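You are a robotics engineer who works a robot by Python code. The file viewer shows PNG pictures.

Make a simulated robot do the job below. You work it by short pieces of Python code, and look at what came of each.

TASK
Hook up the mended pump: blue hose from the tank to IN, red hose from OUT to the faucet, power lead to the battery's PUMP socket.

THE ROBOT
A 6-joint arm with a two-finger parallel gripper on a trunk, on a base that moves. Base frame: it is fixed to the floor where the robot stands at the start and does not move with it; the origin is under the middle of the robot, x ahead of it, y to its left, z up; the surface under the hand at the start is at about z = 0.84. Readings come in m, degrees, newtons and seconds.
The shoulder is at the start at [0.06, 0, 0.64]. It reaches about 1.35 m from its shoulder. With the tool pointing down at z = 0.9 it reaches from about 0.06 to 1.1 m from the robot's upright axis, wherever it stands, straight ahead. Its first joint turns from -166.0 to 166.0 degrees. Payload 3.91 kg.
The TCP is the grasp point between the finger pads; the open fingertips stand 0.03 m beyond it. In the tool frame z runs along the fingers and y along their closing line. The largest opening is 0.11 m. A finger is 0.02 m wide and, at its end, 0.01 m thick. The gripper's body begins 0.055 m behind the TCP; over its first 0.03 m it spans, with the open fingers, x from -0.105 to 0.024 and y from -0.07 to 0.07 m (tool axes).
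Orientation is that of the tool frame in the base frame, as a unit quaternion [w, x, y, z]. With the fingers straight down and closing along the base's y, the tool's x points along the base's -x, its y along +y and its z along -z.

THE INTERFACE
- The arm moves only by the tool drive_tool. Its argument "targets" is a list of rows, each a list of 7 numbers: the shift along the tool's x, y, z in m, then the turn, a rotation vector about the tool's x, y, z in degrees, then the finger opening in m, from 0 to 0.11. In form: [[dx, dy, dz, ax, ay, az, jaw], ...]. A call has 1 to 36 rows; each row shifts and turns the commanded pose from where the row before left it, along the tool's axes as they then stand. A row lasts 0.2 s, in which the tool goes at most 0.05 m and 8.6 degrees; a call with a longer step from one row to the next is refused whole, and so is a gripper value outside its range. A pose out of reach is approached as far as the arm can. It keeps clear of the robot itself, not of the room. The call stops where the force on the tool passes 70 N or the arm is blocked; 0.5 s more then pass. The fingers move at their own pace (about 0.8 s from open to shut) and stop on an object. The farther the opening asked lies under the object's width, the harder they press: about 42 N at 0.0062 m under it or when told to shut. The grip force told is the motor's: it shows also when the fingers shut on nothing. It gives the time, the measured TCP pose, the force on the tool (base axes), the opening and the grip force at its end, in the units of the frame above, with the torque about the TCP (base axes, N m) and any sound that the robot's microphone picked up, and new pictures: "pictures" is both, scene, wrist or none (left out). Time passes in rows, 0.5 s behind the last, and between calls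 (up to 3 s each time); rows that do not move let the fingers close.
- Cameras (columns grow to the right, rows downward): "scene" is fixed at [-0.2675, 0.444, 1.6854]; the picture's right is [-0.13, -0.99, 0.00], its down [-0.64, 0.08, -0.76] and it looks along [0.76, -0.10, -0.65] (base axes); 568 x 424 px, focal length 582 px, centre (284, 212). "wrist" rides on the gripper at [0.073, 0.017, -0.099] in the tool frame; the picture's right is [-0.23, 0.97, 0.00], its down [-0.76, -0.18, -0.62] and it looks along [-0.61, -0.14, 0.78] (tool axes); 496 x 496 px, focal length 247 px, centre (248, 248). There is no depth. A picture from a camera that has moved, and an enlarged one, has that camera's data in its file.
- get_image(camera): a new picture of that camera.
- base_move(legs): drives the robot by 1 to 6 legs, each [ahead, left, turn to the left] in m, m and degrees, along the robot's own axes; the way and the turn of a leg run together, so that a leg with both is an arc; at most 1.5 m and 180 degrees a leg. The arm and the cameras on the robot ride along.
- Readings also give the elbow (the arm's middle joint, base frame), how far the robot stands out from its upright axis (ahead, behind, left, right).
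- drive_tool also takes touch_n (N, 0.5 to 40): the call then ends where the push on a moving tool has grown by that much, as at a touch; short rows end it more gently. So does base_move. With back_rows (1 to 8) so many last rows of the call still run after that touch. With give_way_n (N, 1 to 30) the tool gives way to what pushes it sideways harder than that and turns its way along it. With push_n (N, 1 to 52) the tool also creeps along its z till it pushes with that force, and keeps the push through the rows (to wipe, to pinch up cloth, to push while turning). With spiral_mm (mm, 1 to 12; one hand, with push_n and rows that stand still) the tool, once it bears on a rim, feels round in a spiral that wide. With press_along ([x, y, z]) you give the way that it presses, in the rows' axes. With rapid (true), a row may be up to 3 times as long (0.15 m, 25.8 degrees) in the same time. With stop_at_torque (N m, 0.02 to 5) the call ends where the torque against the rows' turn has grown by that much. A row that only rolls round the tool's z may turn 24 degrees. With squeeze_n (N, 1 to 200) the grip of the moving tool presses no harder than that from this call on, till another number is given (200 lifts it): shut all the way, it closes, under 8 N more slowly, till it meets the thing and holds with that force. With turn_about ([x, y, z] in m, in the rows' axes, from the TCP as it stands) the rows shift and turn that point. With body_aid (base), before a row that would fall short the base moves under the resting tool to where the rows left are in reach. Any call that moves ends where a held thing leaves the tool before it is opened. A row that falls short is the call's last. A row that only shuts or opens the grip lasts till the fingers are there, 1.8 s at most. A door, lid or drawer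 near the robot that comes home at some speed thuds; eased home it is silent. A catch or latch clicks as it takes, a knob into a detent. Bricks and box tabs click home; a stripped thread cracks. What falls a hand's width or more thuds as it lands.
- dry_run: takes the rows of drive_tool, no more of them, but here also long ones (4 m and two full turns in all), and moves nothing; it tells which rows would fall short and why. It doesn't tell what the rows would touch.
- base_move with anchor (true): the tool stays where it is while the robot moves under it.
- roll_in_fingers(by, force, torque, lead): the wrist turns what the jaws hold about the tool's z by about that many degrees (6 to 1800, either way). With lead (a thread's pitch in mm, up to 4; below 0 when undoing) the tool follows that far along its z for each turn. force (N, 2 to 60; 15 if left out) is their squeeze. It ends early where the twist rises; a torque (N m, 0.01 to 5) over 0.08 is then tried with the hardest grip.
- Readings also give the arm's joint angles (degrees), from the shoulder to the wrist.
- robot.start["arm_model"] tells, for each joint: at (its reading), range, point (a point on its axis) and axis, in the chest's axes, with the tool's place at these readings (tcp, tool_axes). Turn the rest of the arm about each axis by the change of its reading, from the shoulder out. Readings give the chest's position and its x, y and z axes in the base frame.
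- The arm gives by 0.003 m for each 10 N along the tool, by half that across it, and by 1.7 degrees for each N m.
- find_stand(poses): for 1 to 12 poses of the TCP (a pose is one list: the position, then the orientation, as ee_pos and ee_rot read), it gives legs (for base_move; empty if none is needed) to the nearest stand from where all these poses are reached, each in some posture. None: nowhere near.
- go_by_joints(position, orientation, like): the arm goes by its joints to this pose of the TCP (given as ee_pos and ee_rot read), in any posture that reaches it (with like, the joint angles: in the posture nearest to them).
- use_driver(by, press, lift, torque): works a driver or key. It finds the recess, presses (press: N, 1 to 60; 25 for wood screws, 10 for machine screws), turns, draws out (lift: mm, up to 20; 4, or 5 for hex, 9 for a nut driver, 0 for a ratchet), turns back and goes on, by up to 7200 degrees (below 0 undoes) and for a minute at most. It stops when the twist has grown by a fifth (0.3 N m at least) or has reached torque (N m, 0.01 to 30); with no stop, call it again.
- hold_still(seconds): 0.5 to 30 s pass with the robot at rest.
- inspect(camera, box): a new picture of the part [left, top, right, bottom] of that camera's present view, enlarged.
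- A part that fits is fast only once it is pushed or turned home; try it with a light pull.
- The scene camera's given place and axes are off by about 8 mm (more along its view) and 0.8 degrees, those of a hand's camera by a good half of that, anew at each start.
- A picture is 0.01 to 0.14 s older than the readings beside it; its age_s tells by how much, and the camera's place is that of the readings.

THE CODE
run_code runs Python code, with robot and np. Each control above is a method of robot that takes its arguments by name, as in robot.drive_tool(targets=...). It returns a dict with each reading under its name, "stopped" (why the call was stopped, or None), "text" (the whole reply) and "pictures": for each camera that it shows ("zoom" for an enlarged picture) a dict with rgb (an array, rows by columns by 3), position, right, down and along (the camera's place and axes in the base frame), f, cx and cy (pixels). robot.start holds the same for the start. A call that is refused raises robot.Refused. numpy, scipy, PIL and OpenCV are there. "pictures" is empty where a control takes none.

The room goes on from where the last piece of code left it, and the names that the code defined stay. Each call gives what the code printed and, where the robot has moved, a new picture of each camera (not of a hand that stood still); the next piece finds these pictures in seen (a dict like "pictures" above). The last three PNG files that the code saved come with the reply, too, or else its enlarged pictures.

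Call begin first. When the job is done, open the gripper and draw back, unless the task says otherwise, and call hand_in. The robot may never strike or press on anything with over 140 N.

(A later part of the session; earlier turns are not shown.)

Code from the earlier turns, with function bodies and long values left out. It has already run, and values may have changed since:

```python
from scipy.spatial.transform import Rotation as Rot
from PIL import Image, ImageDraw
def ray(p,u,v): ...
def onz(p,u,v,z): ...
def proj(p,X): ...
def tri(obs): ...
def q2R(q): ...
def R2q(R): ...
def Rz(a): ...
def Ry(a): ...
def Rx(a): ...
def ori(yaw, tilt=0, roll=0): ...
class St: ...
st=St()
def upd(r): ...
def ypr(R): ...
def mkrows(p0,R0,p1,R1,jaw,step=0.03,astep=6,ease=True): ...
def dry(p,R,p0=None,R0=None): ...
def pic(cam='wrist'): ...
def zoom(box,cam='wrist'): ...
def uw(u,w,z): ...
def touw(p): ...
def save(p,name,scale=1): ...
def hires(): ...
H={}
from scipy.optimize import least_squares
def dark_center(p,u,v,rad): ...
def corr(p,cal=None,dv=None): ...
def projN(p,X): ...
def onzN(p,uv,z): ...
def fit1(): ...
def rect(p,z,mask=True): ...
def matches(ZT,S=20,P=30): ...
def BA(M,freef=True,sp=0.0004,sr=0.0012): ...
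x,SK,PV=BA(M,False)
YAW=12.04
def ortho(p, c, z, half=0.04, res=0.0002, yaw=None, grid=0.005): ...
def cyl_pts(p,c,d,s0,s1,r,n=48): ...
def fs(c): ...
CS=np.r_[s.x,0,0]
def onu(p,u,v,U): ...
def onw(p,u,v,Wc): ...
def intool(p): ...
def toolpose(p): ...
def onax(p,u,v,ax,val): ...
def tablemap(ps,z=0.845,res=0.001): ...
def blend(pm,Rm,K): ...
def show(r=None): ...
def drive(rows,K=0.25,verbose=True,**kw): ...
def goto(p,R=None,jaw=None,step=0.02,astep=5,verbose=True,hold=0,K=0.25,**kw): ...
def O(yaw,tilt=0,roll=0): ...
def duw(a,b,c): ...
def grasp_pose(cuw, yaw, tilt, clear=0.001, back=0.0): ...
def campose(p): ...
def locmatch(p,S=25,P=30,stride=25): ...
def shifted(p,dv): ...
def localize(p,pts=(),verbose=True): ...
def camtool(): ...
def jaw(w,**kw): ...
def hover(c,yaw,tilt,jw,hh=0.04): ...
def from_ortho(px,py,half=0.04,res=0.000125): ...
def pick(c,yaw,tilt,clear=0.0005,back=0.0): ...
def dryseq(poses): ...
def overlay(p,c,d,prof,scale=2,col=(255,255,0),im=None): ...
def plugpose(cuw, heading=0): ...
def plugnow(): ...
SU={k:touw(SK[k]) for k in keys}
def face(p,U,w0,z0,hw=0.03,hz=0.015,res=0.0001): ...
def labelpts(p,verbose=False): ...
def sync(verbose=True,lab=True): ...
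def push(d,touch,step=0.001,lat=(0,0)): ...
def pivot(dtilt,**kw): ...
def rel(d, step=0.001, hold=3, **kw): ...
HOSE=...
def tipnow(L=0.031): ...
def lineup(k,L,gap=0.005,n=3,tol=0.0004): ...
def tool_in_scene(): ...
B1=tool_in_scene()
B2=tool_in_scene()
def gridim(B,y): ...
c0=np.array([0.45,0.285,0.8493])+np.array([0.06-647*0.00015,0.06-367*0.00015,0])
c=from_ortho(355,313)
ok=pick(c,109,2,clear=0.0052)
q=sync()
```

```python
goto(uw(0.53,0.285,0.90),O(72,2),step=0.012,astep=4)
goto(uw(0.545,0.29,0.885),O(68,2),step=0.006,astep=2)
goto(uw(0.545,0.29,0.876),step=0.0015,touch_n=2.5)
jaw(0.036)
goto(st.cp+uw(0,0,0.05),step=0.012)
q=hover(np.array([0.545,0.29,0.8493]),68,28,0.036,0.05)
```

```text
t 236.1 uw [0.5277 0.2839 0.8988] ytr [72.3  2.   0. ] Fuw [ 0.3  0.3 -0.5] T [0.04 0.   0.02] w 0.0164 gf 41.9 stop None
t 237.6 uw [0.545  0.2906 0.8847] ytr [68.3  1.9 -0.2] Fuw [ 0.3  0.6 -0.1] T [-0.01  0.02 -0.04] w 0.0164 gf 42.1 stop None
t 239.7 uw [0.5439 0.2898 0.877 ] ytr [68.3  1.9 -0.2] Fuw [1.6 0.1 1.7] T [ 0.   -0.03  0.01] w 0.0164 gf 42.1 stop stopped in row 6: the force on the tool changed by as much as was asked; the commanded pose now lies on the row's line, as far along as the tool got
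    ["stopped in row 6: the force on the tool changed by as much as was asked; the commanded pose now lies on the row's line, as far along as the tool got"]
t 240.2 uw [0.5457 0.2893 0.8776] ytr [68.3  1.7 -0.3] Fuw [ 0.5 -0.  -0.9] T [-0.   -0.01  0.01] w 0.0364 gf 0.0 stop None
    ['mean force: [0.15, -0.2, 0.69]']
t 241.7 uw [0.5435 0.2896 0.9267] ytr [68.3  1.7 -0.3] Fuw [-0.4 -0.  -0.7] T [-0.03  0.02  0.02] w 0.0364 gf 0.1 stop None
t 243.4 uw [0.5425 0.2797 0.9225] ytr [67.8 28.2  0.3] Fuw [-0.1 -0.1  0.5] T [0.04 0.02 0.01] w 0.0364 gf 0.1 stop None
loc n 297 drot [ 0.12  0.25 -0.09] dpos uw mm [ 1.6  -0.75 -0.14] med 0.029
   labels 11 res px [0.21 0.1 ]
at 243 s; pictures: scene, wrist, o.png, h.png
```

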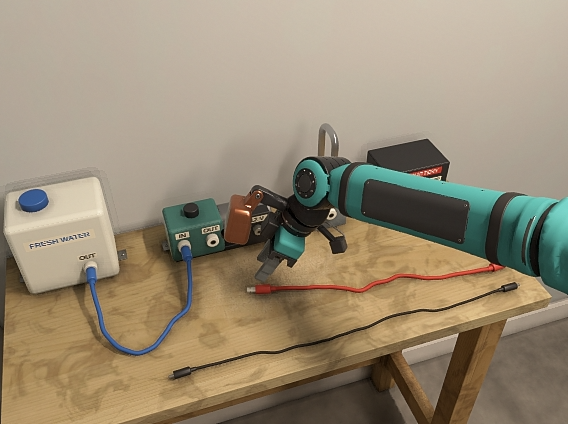

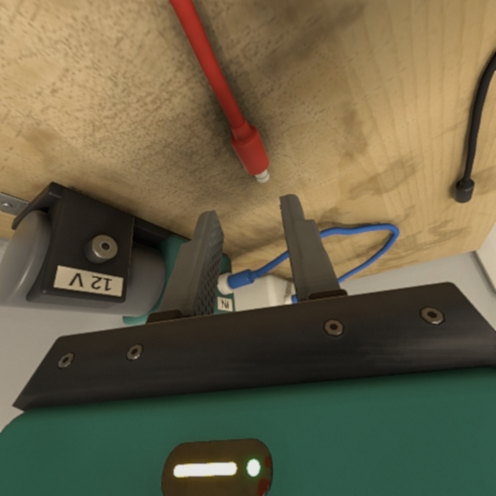

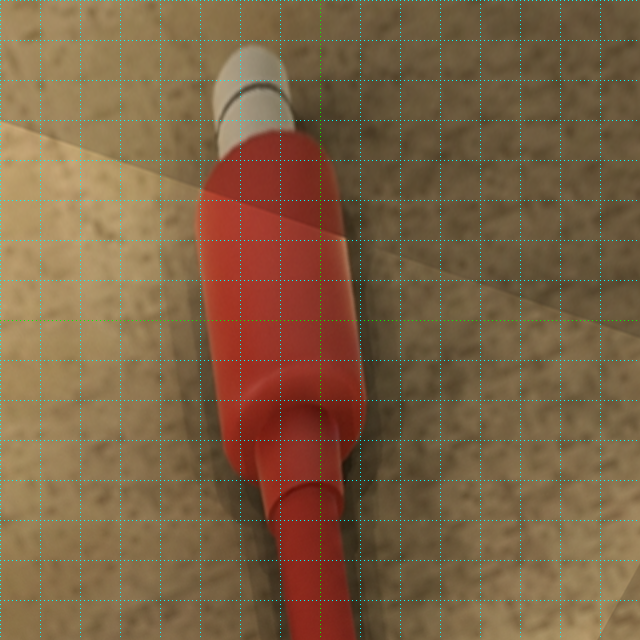

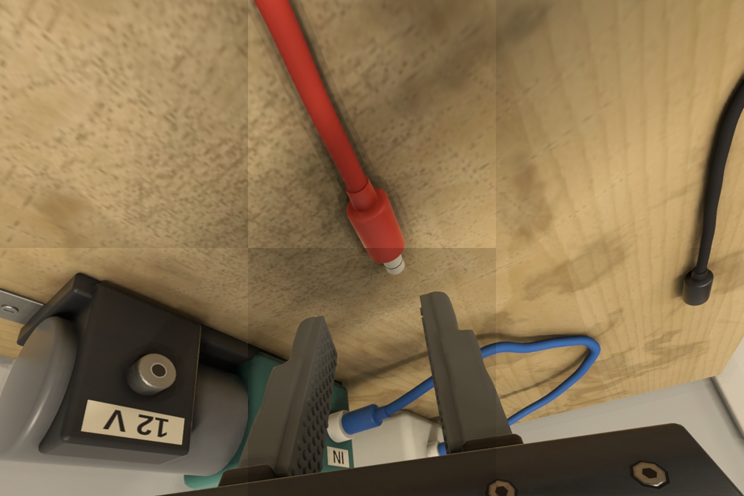

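```python
c=from_ortho(281,306); yw=75.2; print(c)
ok=pick(c,yw,28); print(ok)
q=sync(); print(touw(st.cp),touw(grasp_pose(c,yw,28,0.0005)[0]))
def grab(c,yw,prof):
    jaw(0.0); q=sync()
    st.pc=st.cR.T@(uw(*c)-st.cp); st.pd=st.cR.T@(Rz(YAW+yw)@[1,0,0]); print(st.pc,st.pd)
    st.pc[1]=0.0003; st.pd[1]=0; st.pd/=np.linalg.norm(st.pd)
if ok:
    grab(c-[0,0,0.0004],yw,HOSE)
    goto(st.cp+uw(0,0,0.02),step=0.005)
    zi=intool(zoom([205,165,305,265])); overlay(zi,st.pc,st.pd,HOSE).save('z.png')
    tablemap(corr(pic('scene'),CS)).save('map.png')
```

```text
[0.5411 0.2934 0.8493]
t 244.5 uw [0.537  0.2827 0.8903] ytr [74.9 28.1 -0.2] Fuw [-0.1 -0.1 -0.7] T [-0.02  0.01 -0.01] w 0.0364 gf 0.0 stop None
t 245.7 uw [0.5371 0.2838 0.8748] ytr [74.9 28.1  0. ] Fuw [ 0.3 -0.2  0.1] T [0.   0.01 0.02] w 0.0364 gf 0.0 stop None
loc n 73 drot [ 0.09  0.03 -0.14] dpos uw mm [-0.88  0.48 -1.07] med 0.032
t 246.7 uw [0.5384 0.283  0.873 ] ytr [74.8 28.1 -0.1] Fuw [ 1.   0.2 -0.2] T [0.01 0.06 0.02] w 0.0364 gf 0.0 stop None
True
loc n 50 drot [ 0.11  0.03 -0.12] dpos uw mm [-0.3  -0.07  0.59] med 0.037
[0.5383 0.2829 0.873 ] [0.5384 0.283  0.8722]
t 247.2 uw [0.5382 0.2833 0.8724] ytr [74.9 28.1  0. ] Fuw [0.7 0.1 0.9] T [0.04 0.03 0.  ] w 0.0165 gf 42.0 stop None
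    ['mean force: [-0.42, 0.26, 0.45]']
loc n 127 drot [-0.05  0.07 -0.04] dpos uw mm [ 0.47 -0.28 -0.41] med 0.027
[0.0012 0.0005 0.026 ] [-0.8825  0.0028  0.4704]
t 248.9 uw [0.5388 0.2842 0.8914] ytr [74.9 28.1  0. ] Fuw [-0.  -0.2  0.7] T [-0.   -0.01  0.01] w 0.0165 gf 42.2 stop None
at 249 s; pictures: scene, wrist, z.png, map.png
```

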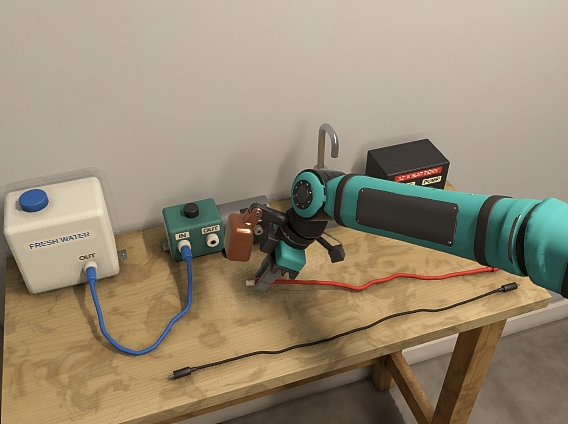

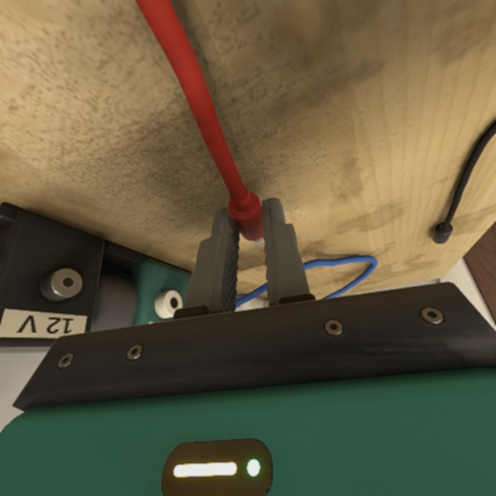

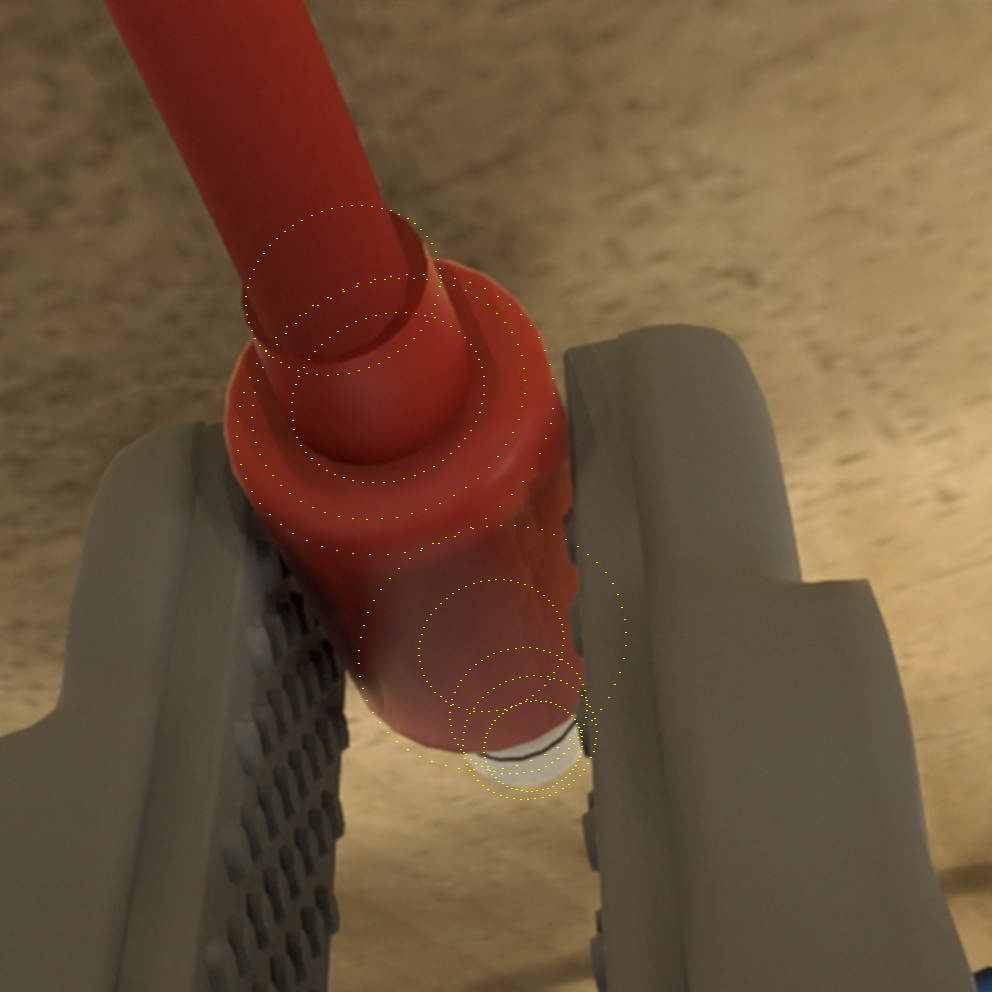

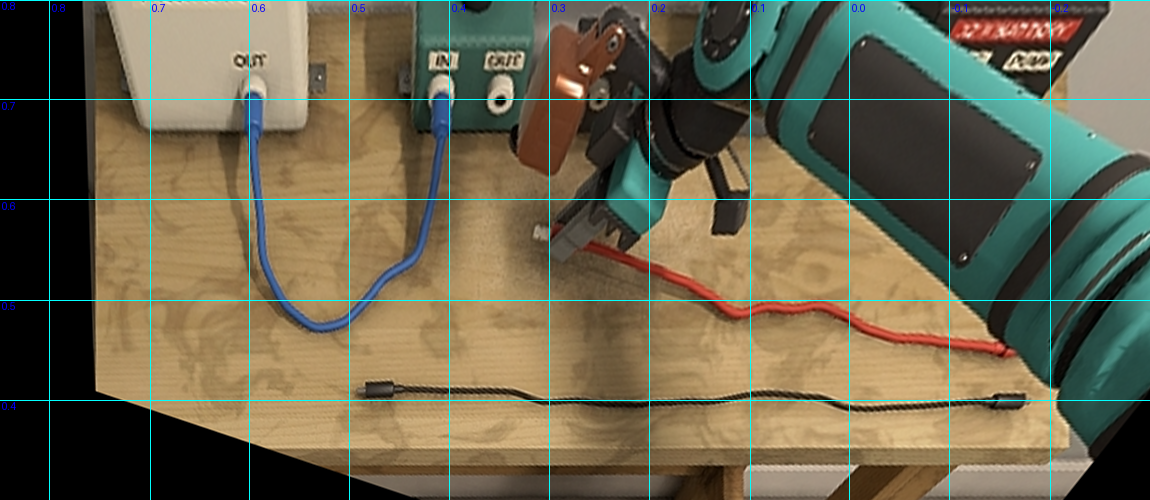

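```python
from scipy.spatial import ConvexHull
def hull_dist(p,c,d,prof,pts):
    P=np.vstack([cyl_pts(p,c,d,s_,s_,r_,90)[0] for s_,r_ in prof]); h=ConvexHull(P)
    return (np.array(pts)@h.equations[:,:2].T+h.equations[:,2]).max(1)
def fit_hand(z,body,pin,prof,scale=2,fixpitch=0.02):
    b=np.array(body)/scale; pn=np.array(pin)/scale if len(pin) else None
    c0,d0=st.pc.copy(),st.pd.copy(); up=np.cross([0,1.,0],d0); up*=-np.sign(up[2])
    def mk(x):
        d=d0+up*x[3]; return c0+d0*x[0]+up*x[1]+np.array([0,x[2],0]),d/np.linalg.norm(d)
    def f(x):
        c,d=mk(x); r=[hull_dist(z,c,d,prof[2:5],b)]
        if pn is not None: r.append(hull_dist(z,c,d,prof[5:],pn))
        return np.concatenate(r+[x[:3]/0.003,[x[3]/fixpitch]])
    s=least_squares(f,np.zeros(4),x_scale=0.001,diff_step=None); print('along,up,side mm',np.round(s.x[:3]*1000,2),'pitch deg',round(np.degrees(s.x[3]),2),'res',np.round(s.fun[:-4],1))
    st.pc,st.pd=mk(s.x)
fit_hand(zi,[(224,420),(232,375),(250,345),(445,260),(490,283),(525,320),(545,360),(235,475),(345,665),(385,723),(420,745),(465,753),(540,738),(570,720)],[(490,777),(525,786),(560,778)],HOSE)
overlay(zi,st.pc,st.pd,HOSE).save('z.png')
goto(*plugpose([0.60,0.325,0.888],62),step=0.008,astep=3)
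goto(*plugpose([0.606,0.34,0.888],30),step=0.008,astep=2.5)
tablemap(corr(pic('scene'),CS)).save('map.png')
```

```text
along,up,side mm [-1.34 -0.29 -0.25] pitch deg -0.58 res [ 0.6  0.4 -1.1  1.1 -0.7 -1.2  0.6  1.8 -0.1 -0.7 -0.8 -1.6 -0.6  0.2 -1.4  0.7  2.9]
t 251.1 uw [0.5942 0.319  0.9109] ytr [62.5 28.5 -0.3] Fuw [-0.3 -1.1  0. ] T [ 0.03  0.01 -0.02] w 0.0165 gf 42.2 stop None
t 254.1 uw [0.596  0.3343 0.9134] ytr [30.1 28.7 -0.3] Fuw [-0.7  0.1  0.4] T [-0.01  0.    0.03] w 0.0165 gf 41.9 stop None
at 254 s; pictures: scene, wrist, z.png, map.png
```

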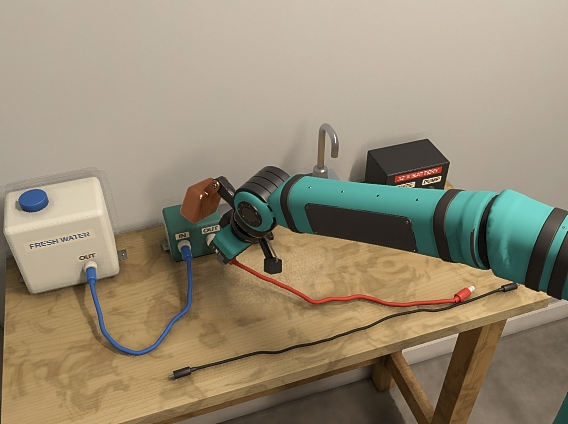

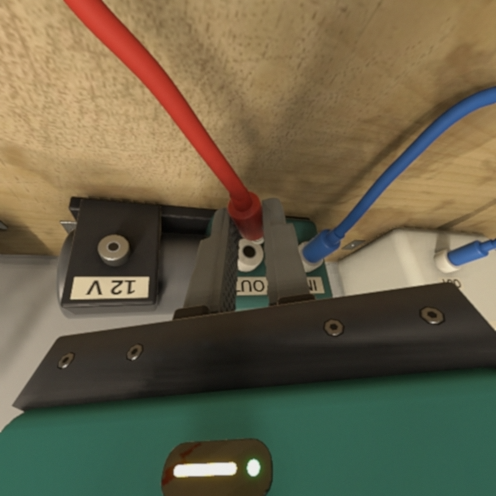

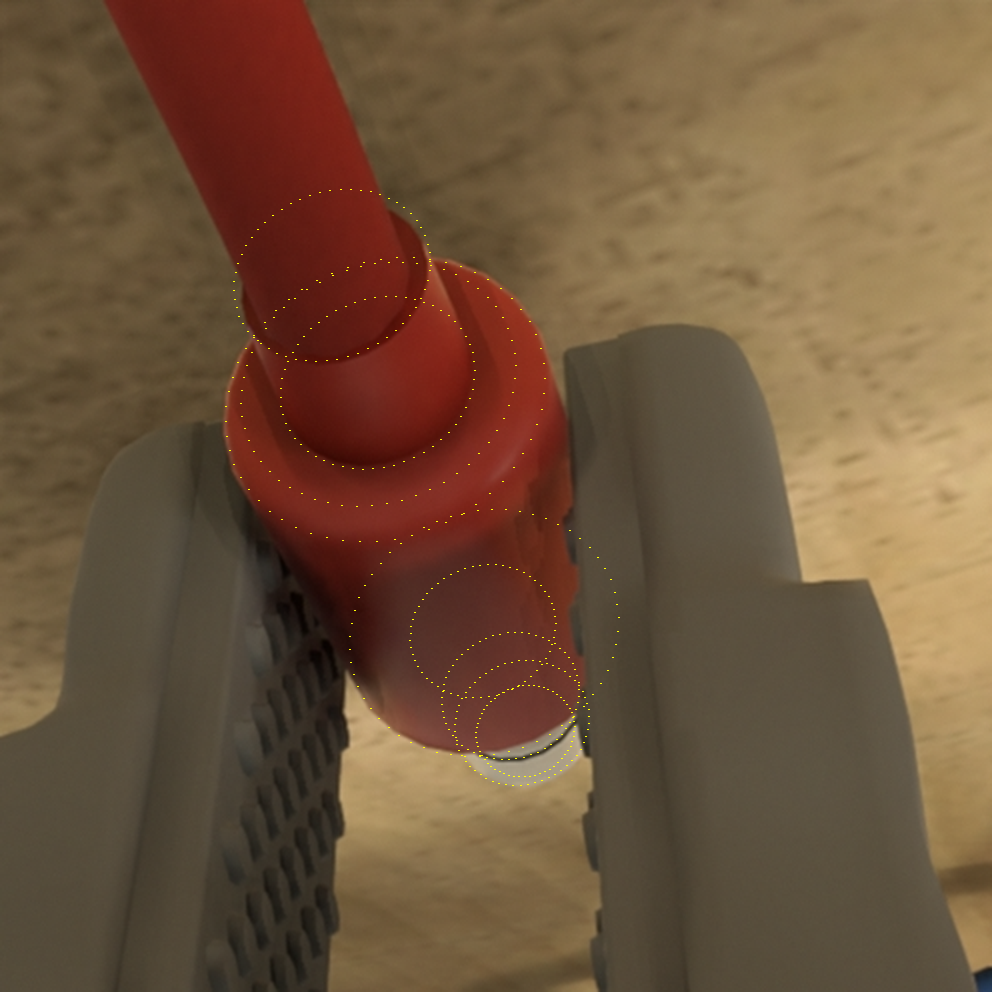

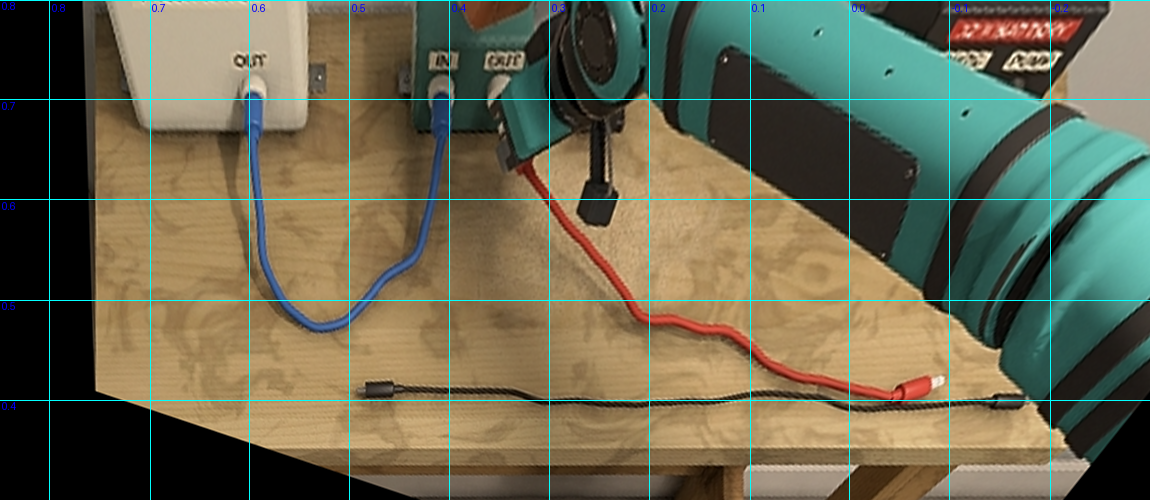

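```python
q=sync()
goto(*plugpose([0.617,0.349,0.888],15),step=0.005,astep=1.5,K=0)
m1=np.array(tablemap(corr(pic('scene'),CS)))[300:,500:]
goto(*plugpose([0.617,0.355,0.8884],6),step=0.005,astep=1.2,K=0)
m2=np.array(tablemap(corr(pic('scene'),CS)))[300:,500:]
Image.fromarray(np.vstack([m1,m2])).resize((1300,800)).save('map.png')
```

```text
loc n 78 drot [-0.09 -0.06  0.24] dpos uw mm [-0.27  0.14 -0.14] med 0.027
   labels 12 res px [0.14 0.13]
t 256.8 uw [0.6071 0.3457 0.9119] ytr [14.9 28.8 -0.2] Fuw [-1.3 -0.2 -0.2] T [0.04 0.03 0.05] w 0.0165 gf 41.6 stop None
t 259.6 uw [0.6078 0.3532 0.9126] ytr [ 5.6 28.8 -0.1] Fuw [-0.1 -0.3  0.4] T [-0.01 -0.01  0.04] w 0.0165 gf 41.8 stop None
at 260 s; pictures: scene, wrist, map.png
```

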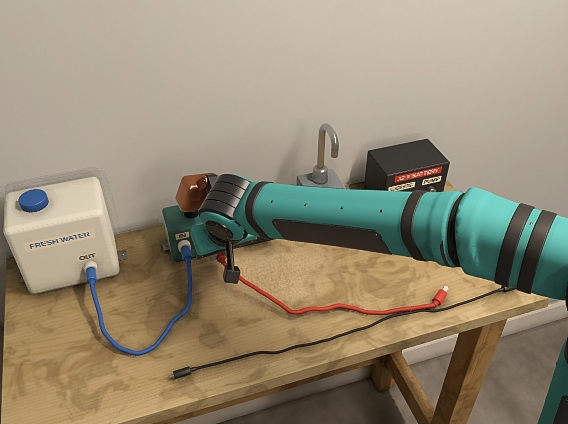

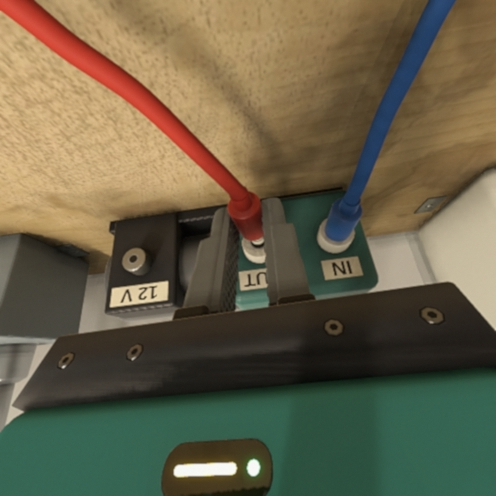

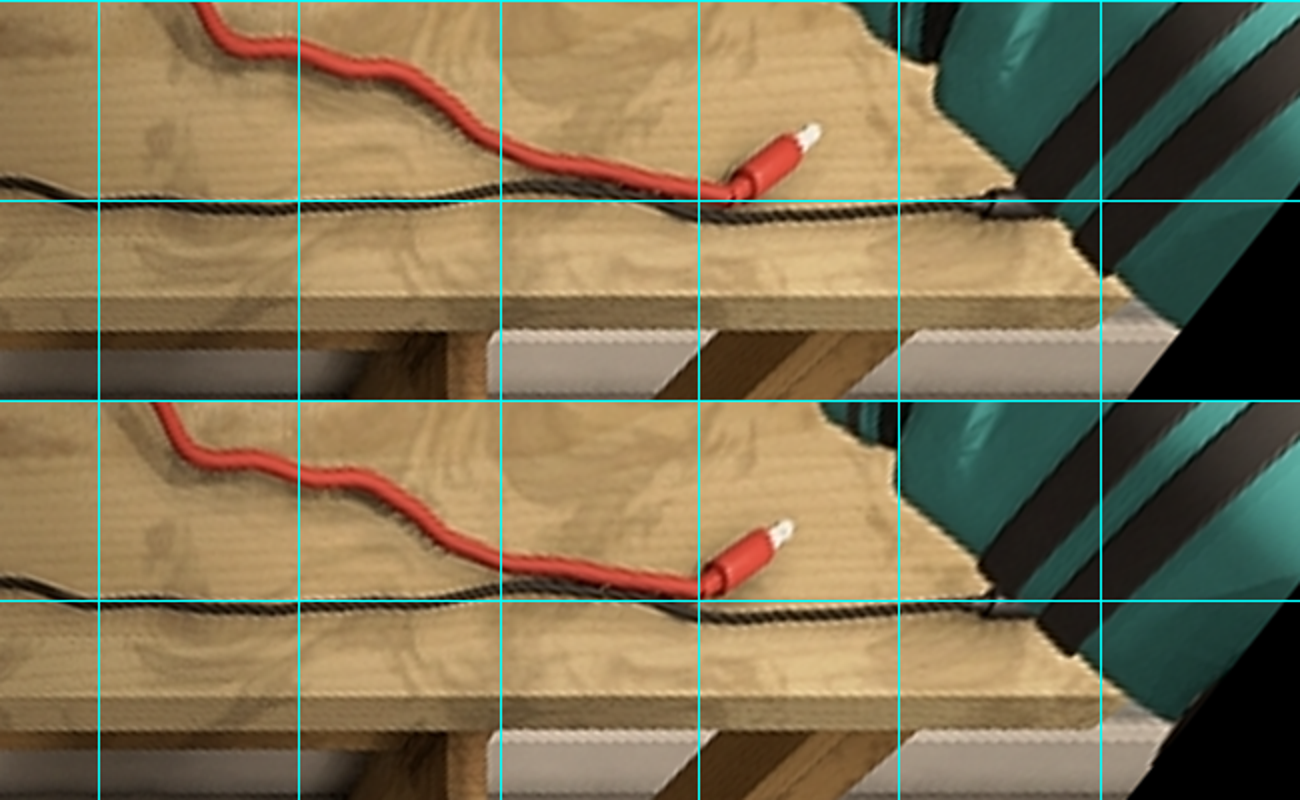

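```python
q=sync()
e=lineup('OUT',0.031,gap=0.004,n=2,tol=0.0006)
z2=campose(zoom([205,175,305,275])); 
im=overlay(z2,st.cp+st.cR@st.pc,st.cR@st.pd,HOSE)
overlay(z2,SK['OUT'],uw(1,0,0),[(0,0.012),(0,0.0052)],im=im,col=(255,0,0)).save('z.png')
```

```text
loc n 76 drot [-0.06 -0.1  -0.35] dpos uw mm [ 0.52 -0.24  0.28] med 0.042
   labels 14 res px [0.17 0.3 ]
t 267.3 uw [0.6078 0.3569 0.9106] ytr [ 0.2 28.8 -0.2] Fuw [ 0.1 -0.2 -0.5] T [-0.02 -0.02  0.06] w 0.0165 gf 41.9 stop None
    ['mean force: [0.25, -0.34, -0.21]']
loc n 83 drot [-0.13 -0.04  0.36] dpos uw mm [-0.8  -0.66 -0.19] med 0.034
   labels 14 res px [0.21 0.22]
tip-socket mm [-4.67  0.14 -0.11] dir [1.     0.0063 0.0002]
at 271 s; pictures: scene, wrist, z.png
```

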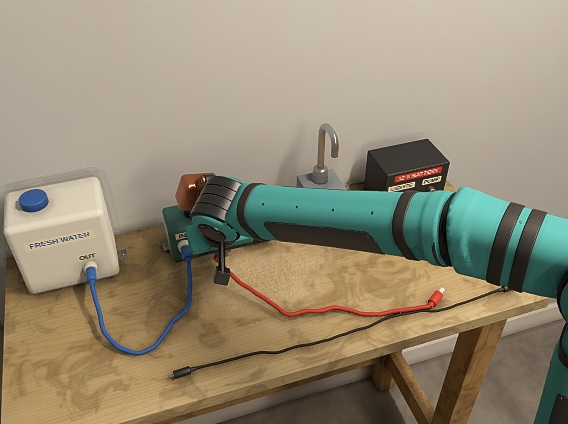

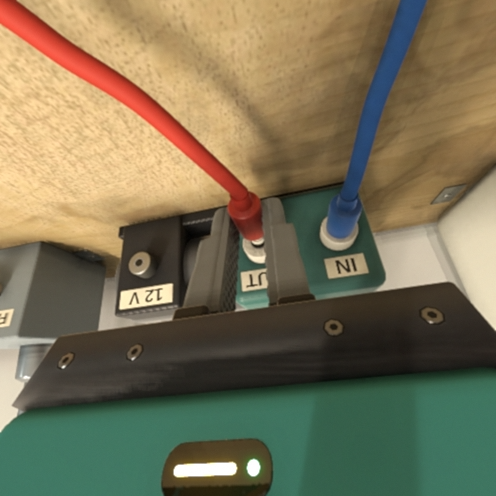

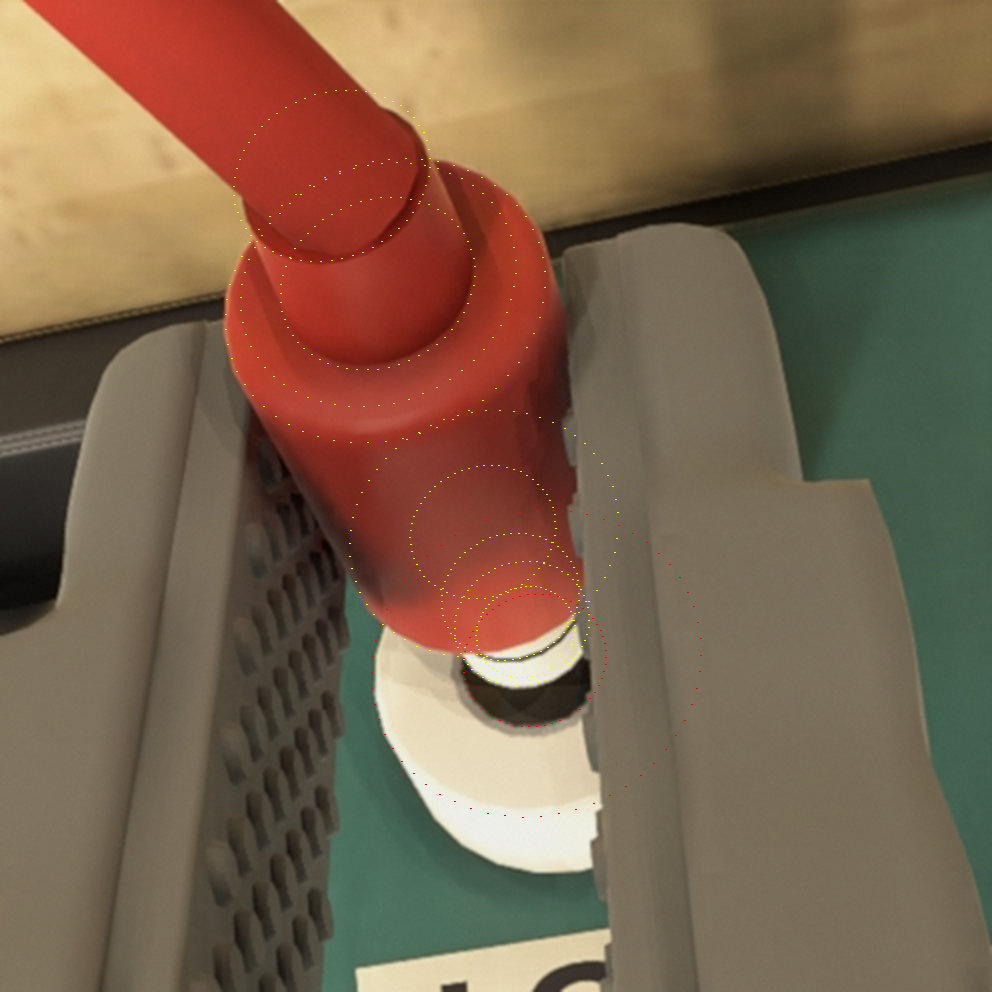

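```python
r=push(0.016,6)
q=sync(); e=tipnow()-SU['OUT']; print(plugnow(),np.round(e*1000,2))
if e[0]>0.008:
    r=rel([0.0185-e[0]+0.005,0,0],touch_n=22)
    q=sync(); print(plugnow(),np.round((tipnow()-SU['OUT'])*1000,2))
z2=campose(zoom([205,175,305,275])); 
im=overlay(z2,st.cp+st.cR@st.pc,st.cR@st.pd,HOSE[:5])
overlay(z2,SK['OUT'],uw(1,0,0),[(0,0.012)],im=im,col=(255,0,0)).save('z.png')
```

```text
t 277.9 uw [0.6247 0.3576 0.9109] ytr [ 0.1 28.4 -0.1] Fuw [-2.  -1.5 -1.1] T [-0.02  0.05  0.03] w 0.0165 gf 42.1 stop None
loc n 55 drot [ 0.13  0.26 -0.15] dpos uw mm [ 0.21 -0.31 -0.31] med 0.052
   labels 14 res px [0.15 0.09]
(array([0.6349, 0.3566, 0.8874]), array([ 1.    ,  0.0037, -0.0037])) [11.2  -0.36 -1.08]
t 281.4 uw [0.6323 0.356  0.9123] ytr [ 0.2 27.6  0.1] Fuw [-24.8  -1.1  -0.6] T [-0.03  0.44 -0.09] w 0.0165 gf 42.4 stop None
    ['mean force: [-22.23, -5.71, -0.68]', 'heard: snap']
loc n 46 drot [-0.09  0.59 -0.08] dpos uw mm [0.56 0.62 0.44] med 0.073
   labels 14 res px [0.18 0.17]
(array([0.642 , 0.3566, 0.8877]), array([ 0.9999,  0.0023, -0.0142])) [18.31 -0.35 -1.15]
at 281 s; pictures: scene, wrist, z.png
```

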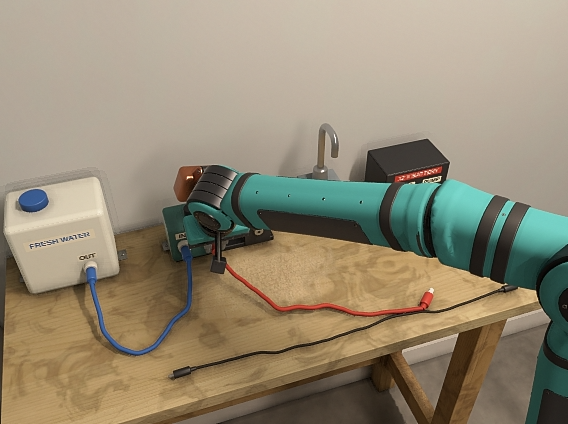

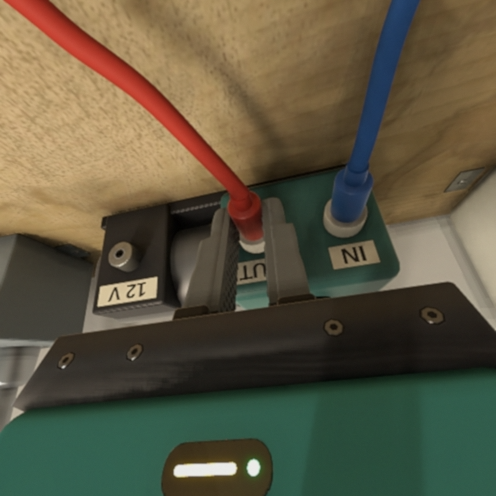

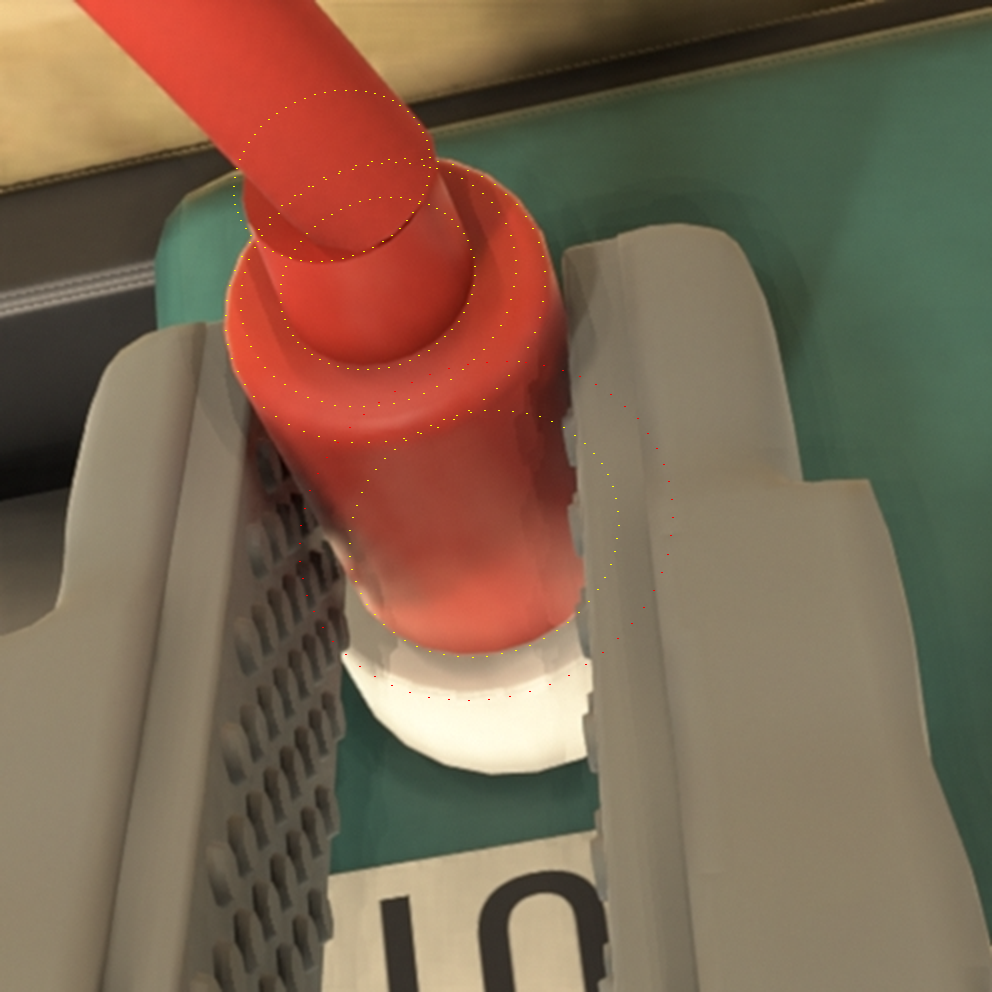

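```python
r=rel([-0.009,0,0.0003])
q=sync(); print(plugnow())
def release(w=0.034,back=0.04):
    jaw(w); blend(st.p,st.R,1.0)
    goto(st.cp-st.cR[:,2]*0.02+[0,0,0.012],step=0.006,touch_n=5)
    goto(st.cp+uw(-back,0.0,0.06),step=0.015)
if plugnow()[0][0]>0.641:
    r=rel([0.0015,0,0]); release()
    goto(uw(0.47,0.0,1.0),O(-15,5),jaw=0.06,step=0.025)
    q=sync(); save(q,'h.png')
    st.og=(np.array([0.43,0.0,0.8493]),0)
    Image.fromarray(ortho(q,uw(0.43,0.0,0),0.8493,yaw=YAW,half=0.06,res=0.00015,grid=0.01)).save('o.png')
```

```text
t 284.1 uw [0.6317 0.3565 0.9103] ytr [ 0.1 29.   0.1] Fuw [ 7.5 -1.4  2.2] T [-0.06 -0.28 -0.05] w 0.0165 gf 42.5 stop None
    ['mean force: [7.19, -0.17, 2.41]']
loc n 44 drot [ 0.17 -1.01 -0.03] dpos uw mm [-0.82  0.2  -1.35] med 0.069
   labels 14 res px [0.44 0.3 ]
(array([0.6419, 0.3567, 0.8873]), array([1.    , 0.0018, 0.0036]))
t 285.2 uw [0.6316 0.3564 0.9104] ytr [ 0.2 28.9  0.1] Fuw [ 4.3 -0.6  2.6] T [-0.08 -0.18  0.01] w 0.0165 gf 42.0 stop None
    ['mean force: [4.73, 0.19, 2.6]']
t 286.2 uw [0.6314 0.3564 0.9108] ytr [ 0.3 28.8 -0.1] Fuw [-0.1 -0.5 -0.2] T [0.   0.01 0.02] w 0.0343 gf 0.0 stop None
    ['mean force: [0.03, 0.04, -0.01]']
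t 287.9 uw [0.6208 0.3585 0.9388] ytr [ 0.3 28.8 -0.1] Fuw [-0.1 -0.5  0.9] T [-0.01  0.02  0.01] w 0.0343 gf 0.1 stop None
t 289.4 uw [0.5803 0.3576 1.0006] ytr [ 0.3 28.8 -0.1] Fuw [ 0.5  0.4 -0.4] T [0.   0.01 0.01] w 0.0343 gf 0.1 stop None
t 292.9 uw [ 0.4689 -0.0005  1.0008] ytr [-15.    4.7   0.4] Fuw [ 0.5 -0.5  0.2] T [ 0.    0.02 -0.01] w 0.0602 gf 0.0 stop None
loc n 457 drot [0.47 0.12 0.01] dpos uw mm [ 0.17 -1.09 -0.25] med 0.031
   labels 14 res px [0.07 0.09]
at 293 s; pictures: scene, wrist, h.png, o.png
```

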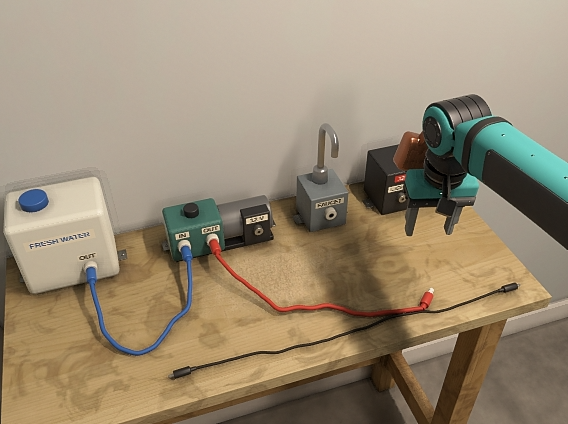

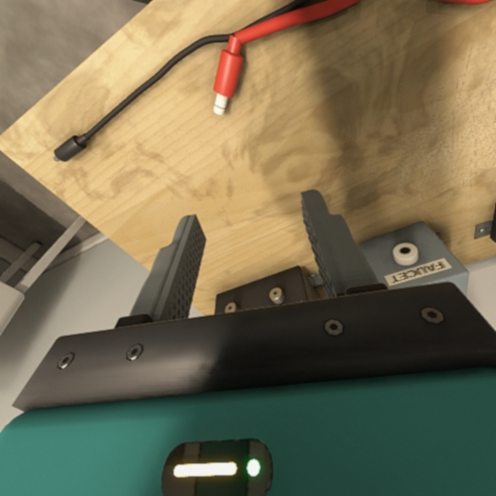

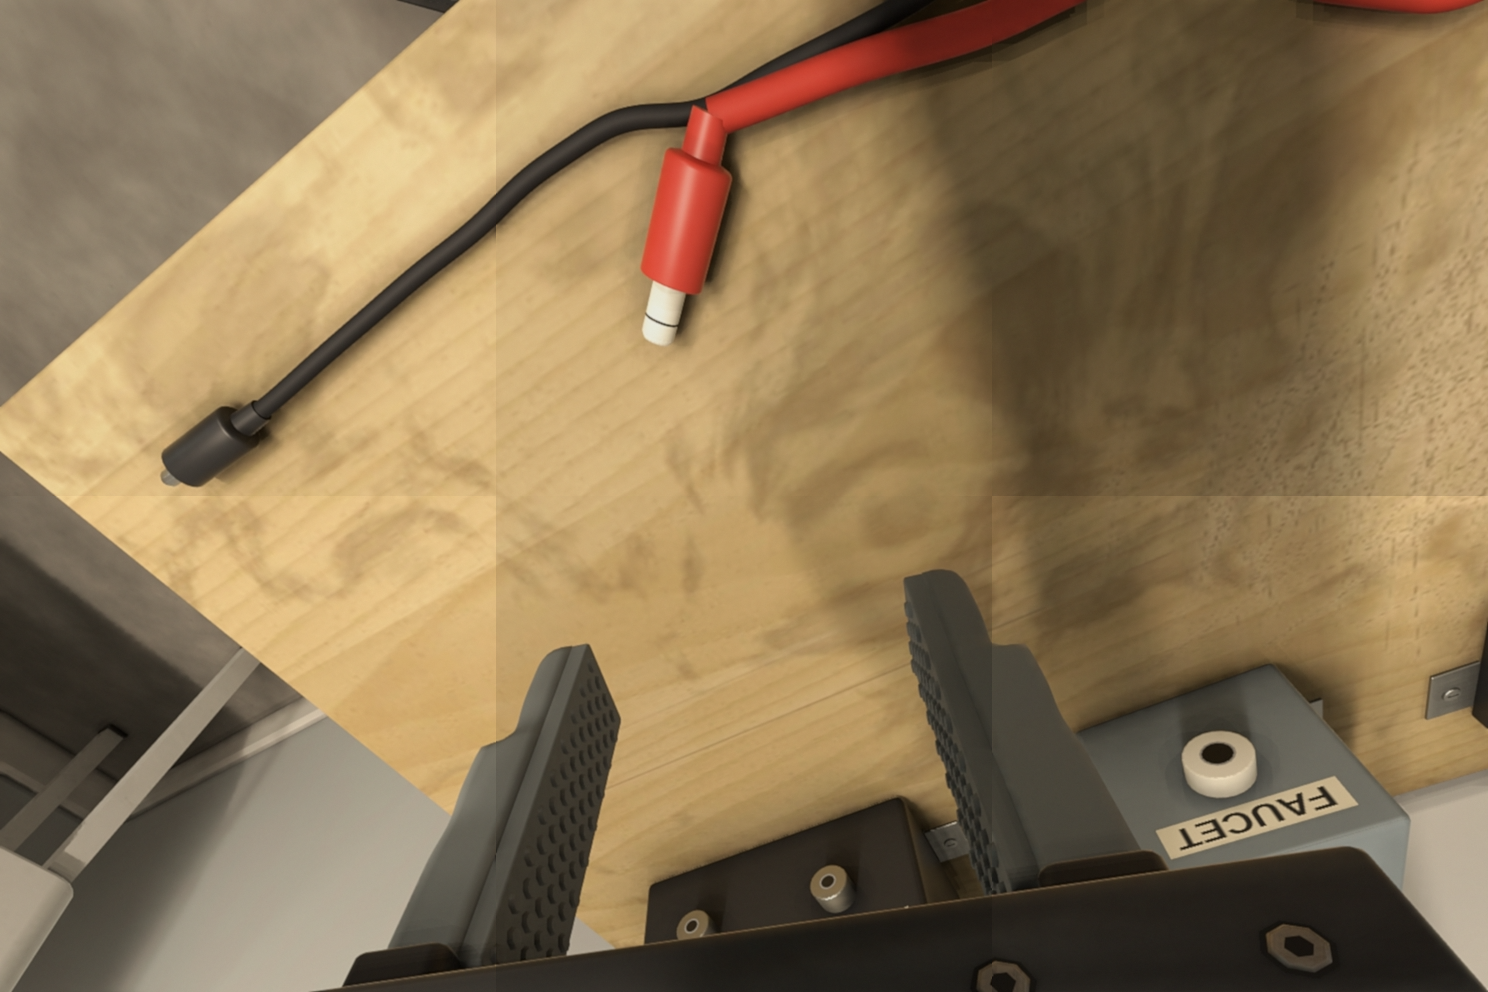

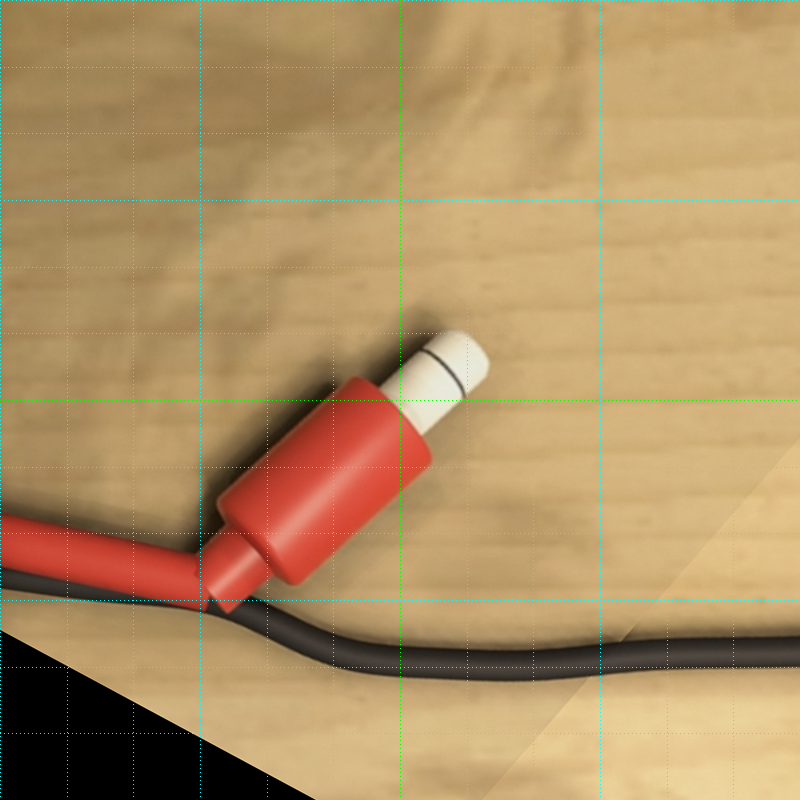

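```python
c=from_ortho(323,483.5,0.06,0.00015); yw=-47.0; print(c)
gp,gR=grasp_pose(c,yw,40,0.0005)
print(dryseq([(gp+[0,0,0.05],gR),(gp,gR),(uw(0.50,0.06,0.92),O(-20,40)),(uw(0.58,0.11,0.91),O(0,40,-25)),(uw(0.63,0.11,0.91),O(0,40,-25))]))
goto(gp+[0,0,0.06],gR,jaw=0.03,step=0.02,astep=5)
print(st.last['joint angles'])
q=sync()
ok=pick(c,yw,40); print(ok)
q=sync(); print(touw(st.cp),touw(gp))
z=campose(zoom([205,165,305,265]))
overlay(z,uw(*c),Rz(YAW+yw)@[1,0,0],HOSE).save('z.png')
```

```text
[0.4175 0.0116 0.8493]
every row is in reach
t 296.2 uw [0.4077 0.0216 0.9293] ytr [-47.1  40.   -0.1] Fuw [-0.1 -0.1  0. ] T [0.02 0.01 0.02] w 0.0302 gf 0.1 stop None
[-39.0, -29.5, 0.0, 133.8, -41.6, 69.0, 87.2]
loc n 510 drot [-0.04  0.02  0.03] dpos uw mm [-0.8  -0.63  0.4 ] med 0.045
t 297.5 uw [0.409  0.0219 0.8894] ytr [-47.   40.   -0.1] Fuw [0.6 0.4 0.4] T [0.01 0.01 0.  ] w 0.0302 gf 0.0 stop None
t 298.9 uw [0.4074 0.0221 0.8744] ytr [-47.1  40.   -0.1] Fuw [-0.4 -0.1 -0.3] T [-0.02  0.   -0.01] w 0.0302 gf 0.1 stop None
loc n 92 drot [-0.06  0.02 -0.01] dpos uw mm [ 1.09  0.44 -0.25] med 0.05
t 300.2 uw [0.4082 0.0221 0.8702] ytr [-47.   40.   -0.1] Fuw [-0.3  1.1 -0.9] T [-0.02 -0.01  0.04] w 0.0302 gf 0.0 stop None
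True
loc n 82 drot [-0.08  0.04  0.02] dpos uw mm [-0.92 -0.36 -0.44] med 0.058
[0.4076 0.0208 0.87  ] [0.4085 0.0211 0.8704]
at 300 s; pictures: scene, wrist, z.png
```

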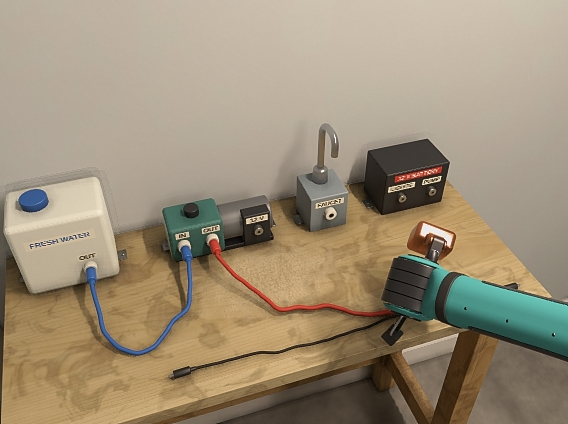

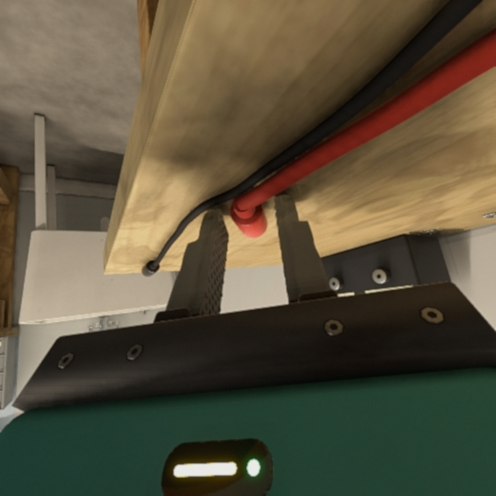

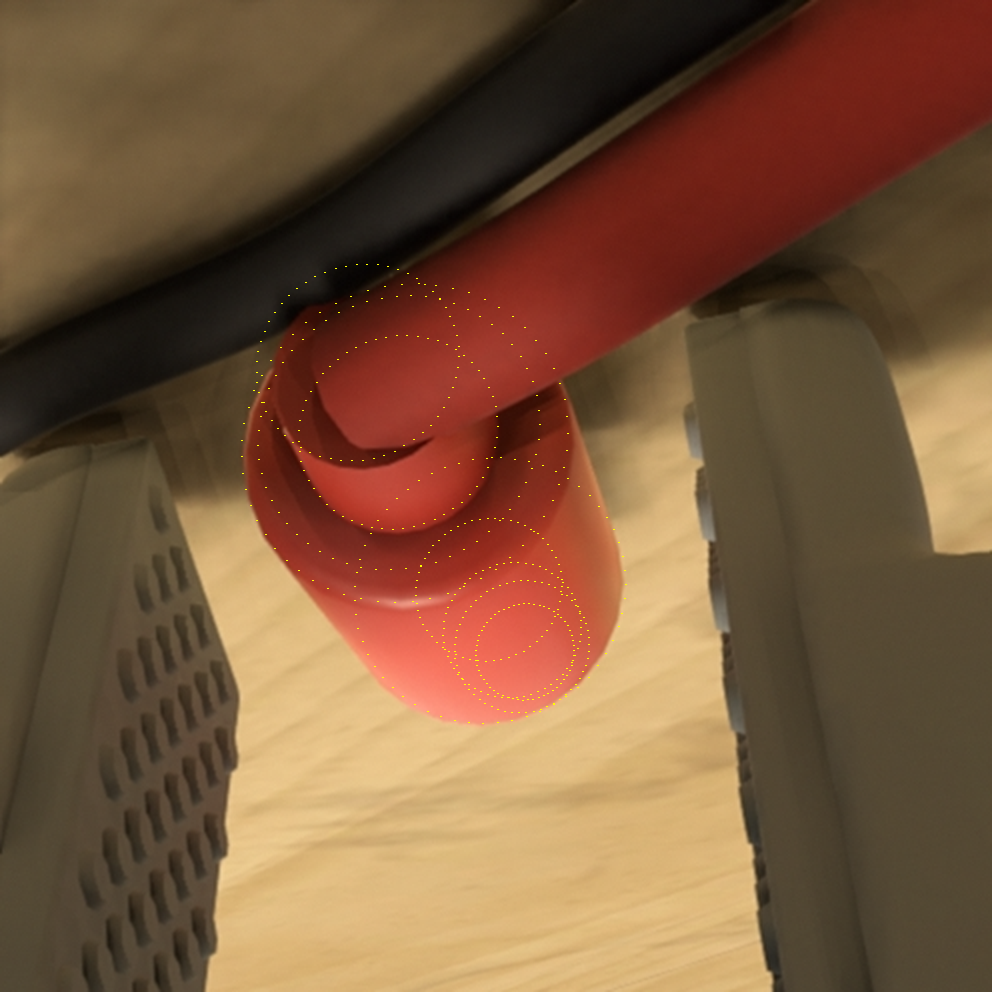

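```python
grab(c,yw,HOSE)
ROLL=0
def plugpose(cuw,heading=0,roll=None):
    roll=ROLL if roll is None else roll
    tilt=np.degrees(np.arctan2(st.pd[2],-st.pd[0]))
    R=O(heading,tilt,roll); d=R@st.pd; want=Rz(YAW+heading)@np.array([1.,0,0])
    ax=np.cross(d,want); R=Rot.from_rotvec(ax).as_matrix()@R
    return uw(*cuw)-R@st.pc,R
goto(st.cp+uw(0.008,0.003,0.02),step=0.005)
goto(*plugpose([0.50,0.05,0.895],-25),step=0.01,astep=3)
ROLL=-25
goto(*plugpose([0.575,0.10,0.892],0),step=0.008,astep=3)
q=sync()
zi=intool(zoom([205,165,305,265])); overlay(zi,st.pc,st.pd,HOSE).save('z.png')
save(zoom([230,110,410,260],'scene'),'s.png',1.5)
```

```text
t 300.7 uw [0.4079 0.022  0.8703] ytr [-47.   40.   -0.1] Fuw [-0.8  0.3 -0.5] T [0.01 0.02 0.  ] w 0.0161 gf 42.5 stop None
    ['mean force: [-0.17, 0.01, -0.41]']
loc n 103 drot [ 0.    0.05 -0.02] dpos uw mm [-0.23 -0.14  0.03] med 0.045
[0.0029 0.0013 0.0245] [-0.7664  0.      0.6424]
t 302.3 uw [0.4167 0.0252 0.8897] ytr [-47.2  40.1  -0.2] Fuw [-0.3  0.5 -0.3] T [-0.01 -0.01 -0.02] w 0.0161 gf 41.5 stop None
t 304.6 uw [0.4893 0.0544 0.9159] ytr [-25.3  40.2  -0.2] Fuw [-0.5  0.1  0.1] T [ 0.01  0.05 -0.03] w 0.0161 gf 42.3 stop None
t 308.0 uw [0.5633 0.1102 0.9097] ytr [ -0.2  39.6 -25.1] Fuw [-0.5 -0.2  0.1] T [-0.01 -0.07  0.  ] w 0.0161 gf 42.1 stop None
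loc n 419 drot [-0.03  0.21 -0.14] dpos uw mm [0.99 0.87 0.49] med 0.04
   labels 15 res px [0.19 0.33]
at 308 s; pictures: scene, wrist, z.png, s.png
```

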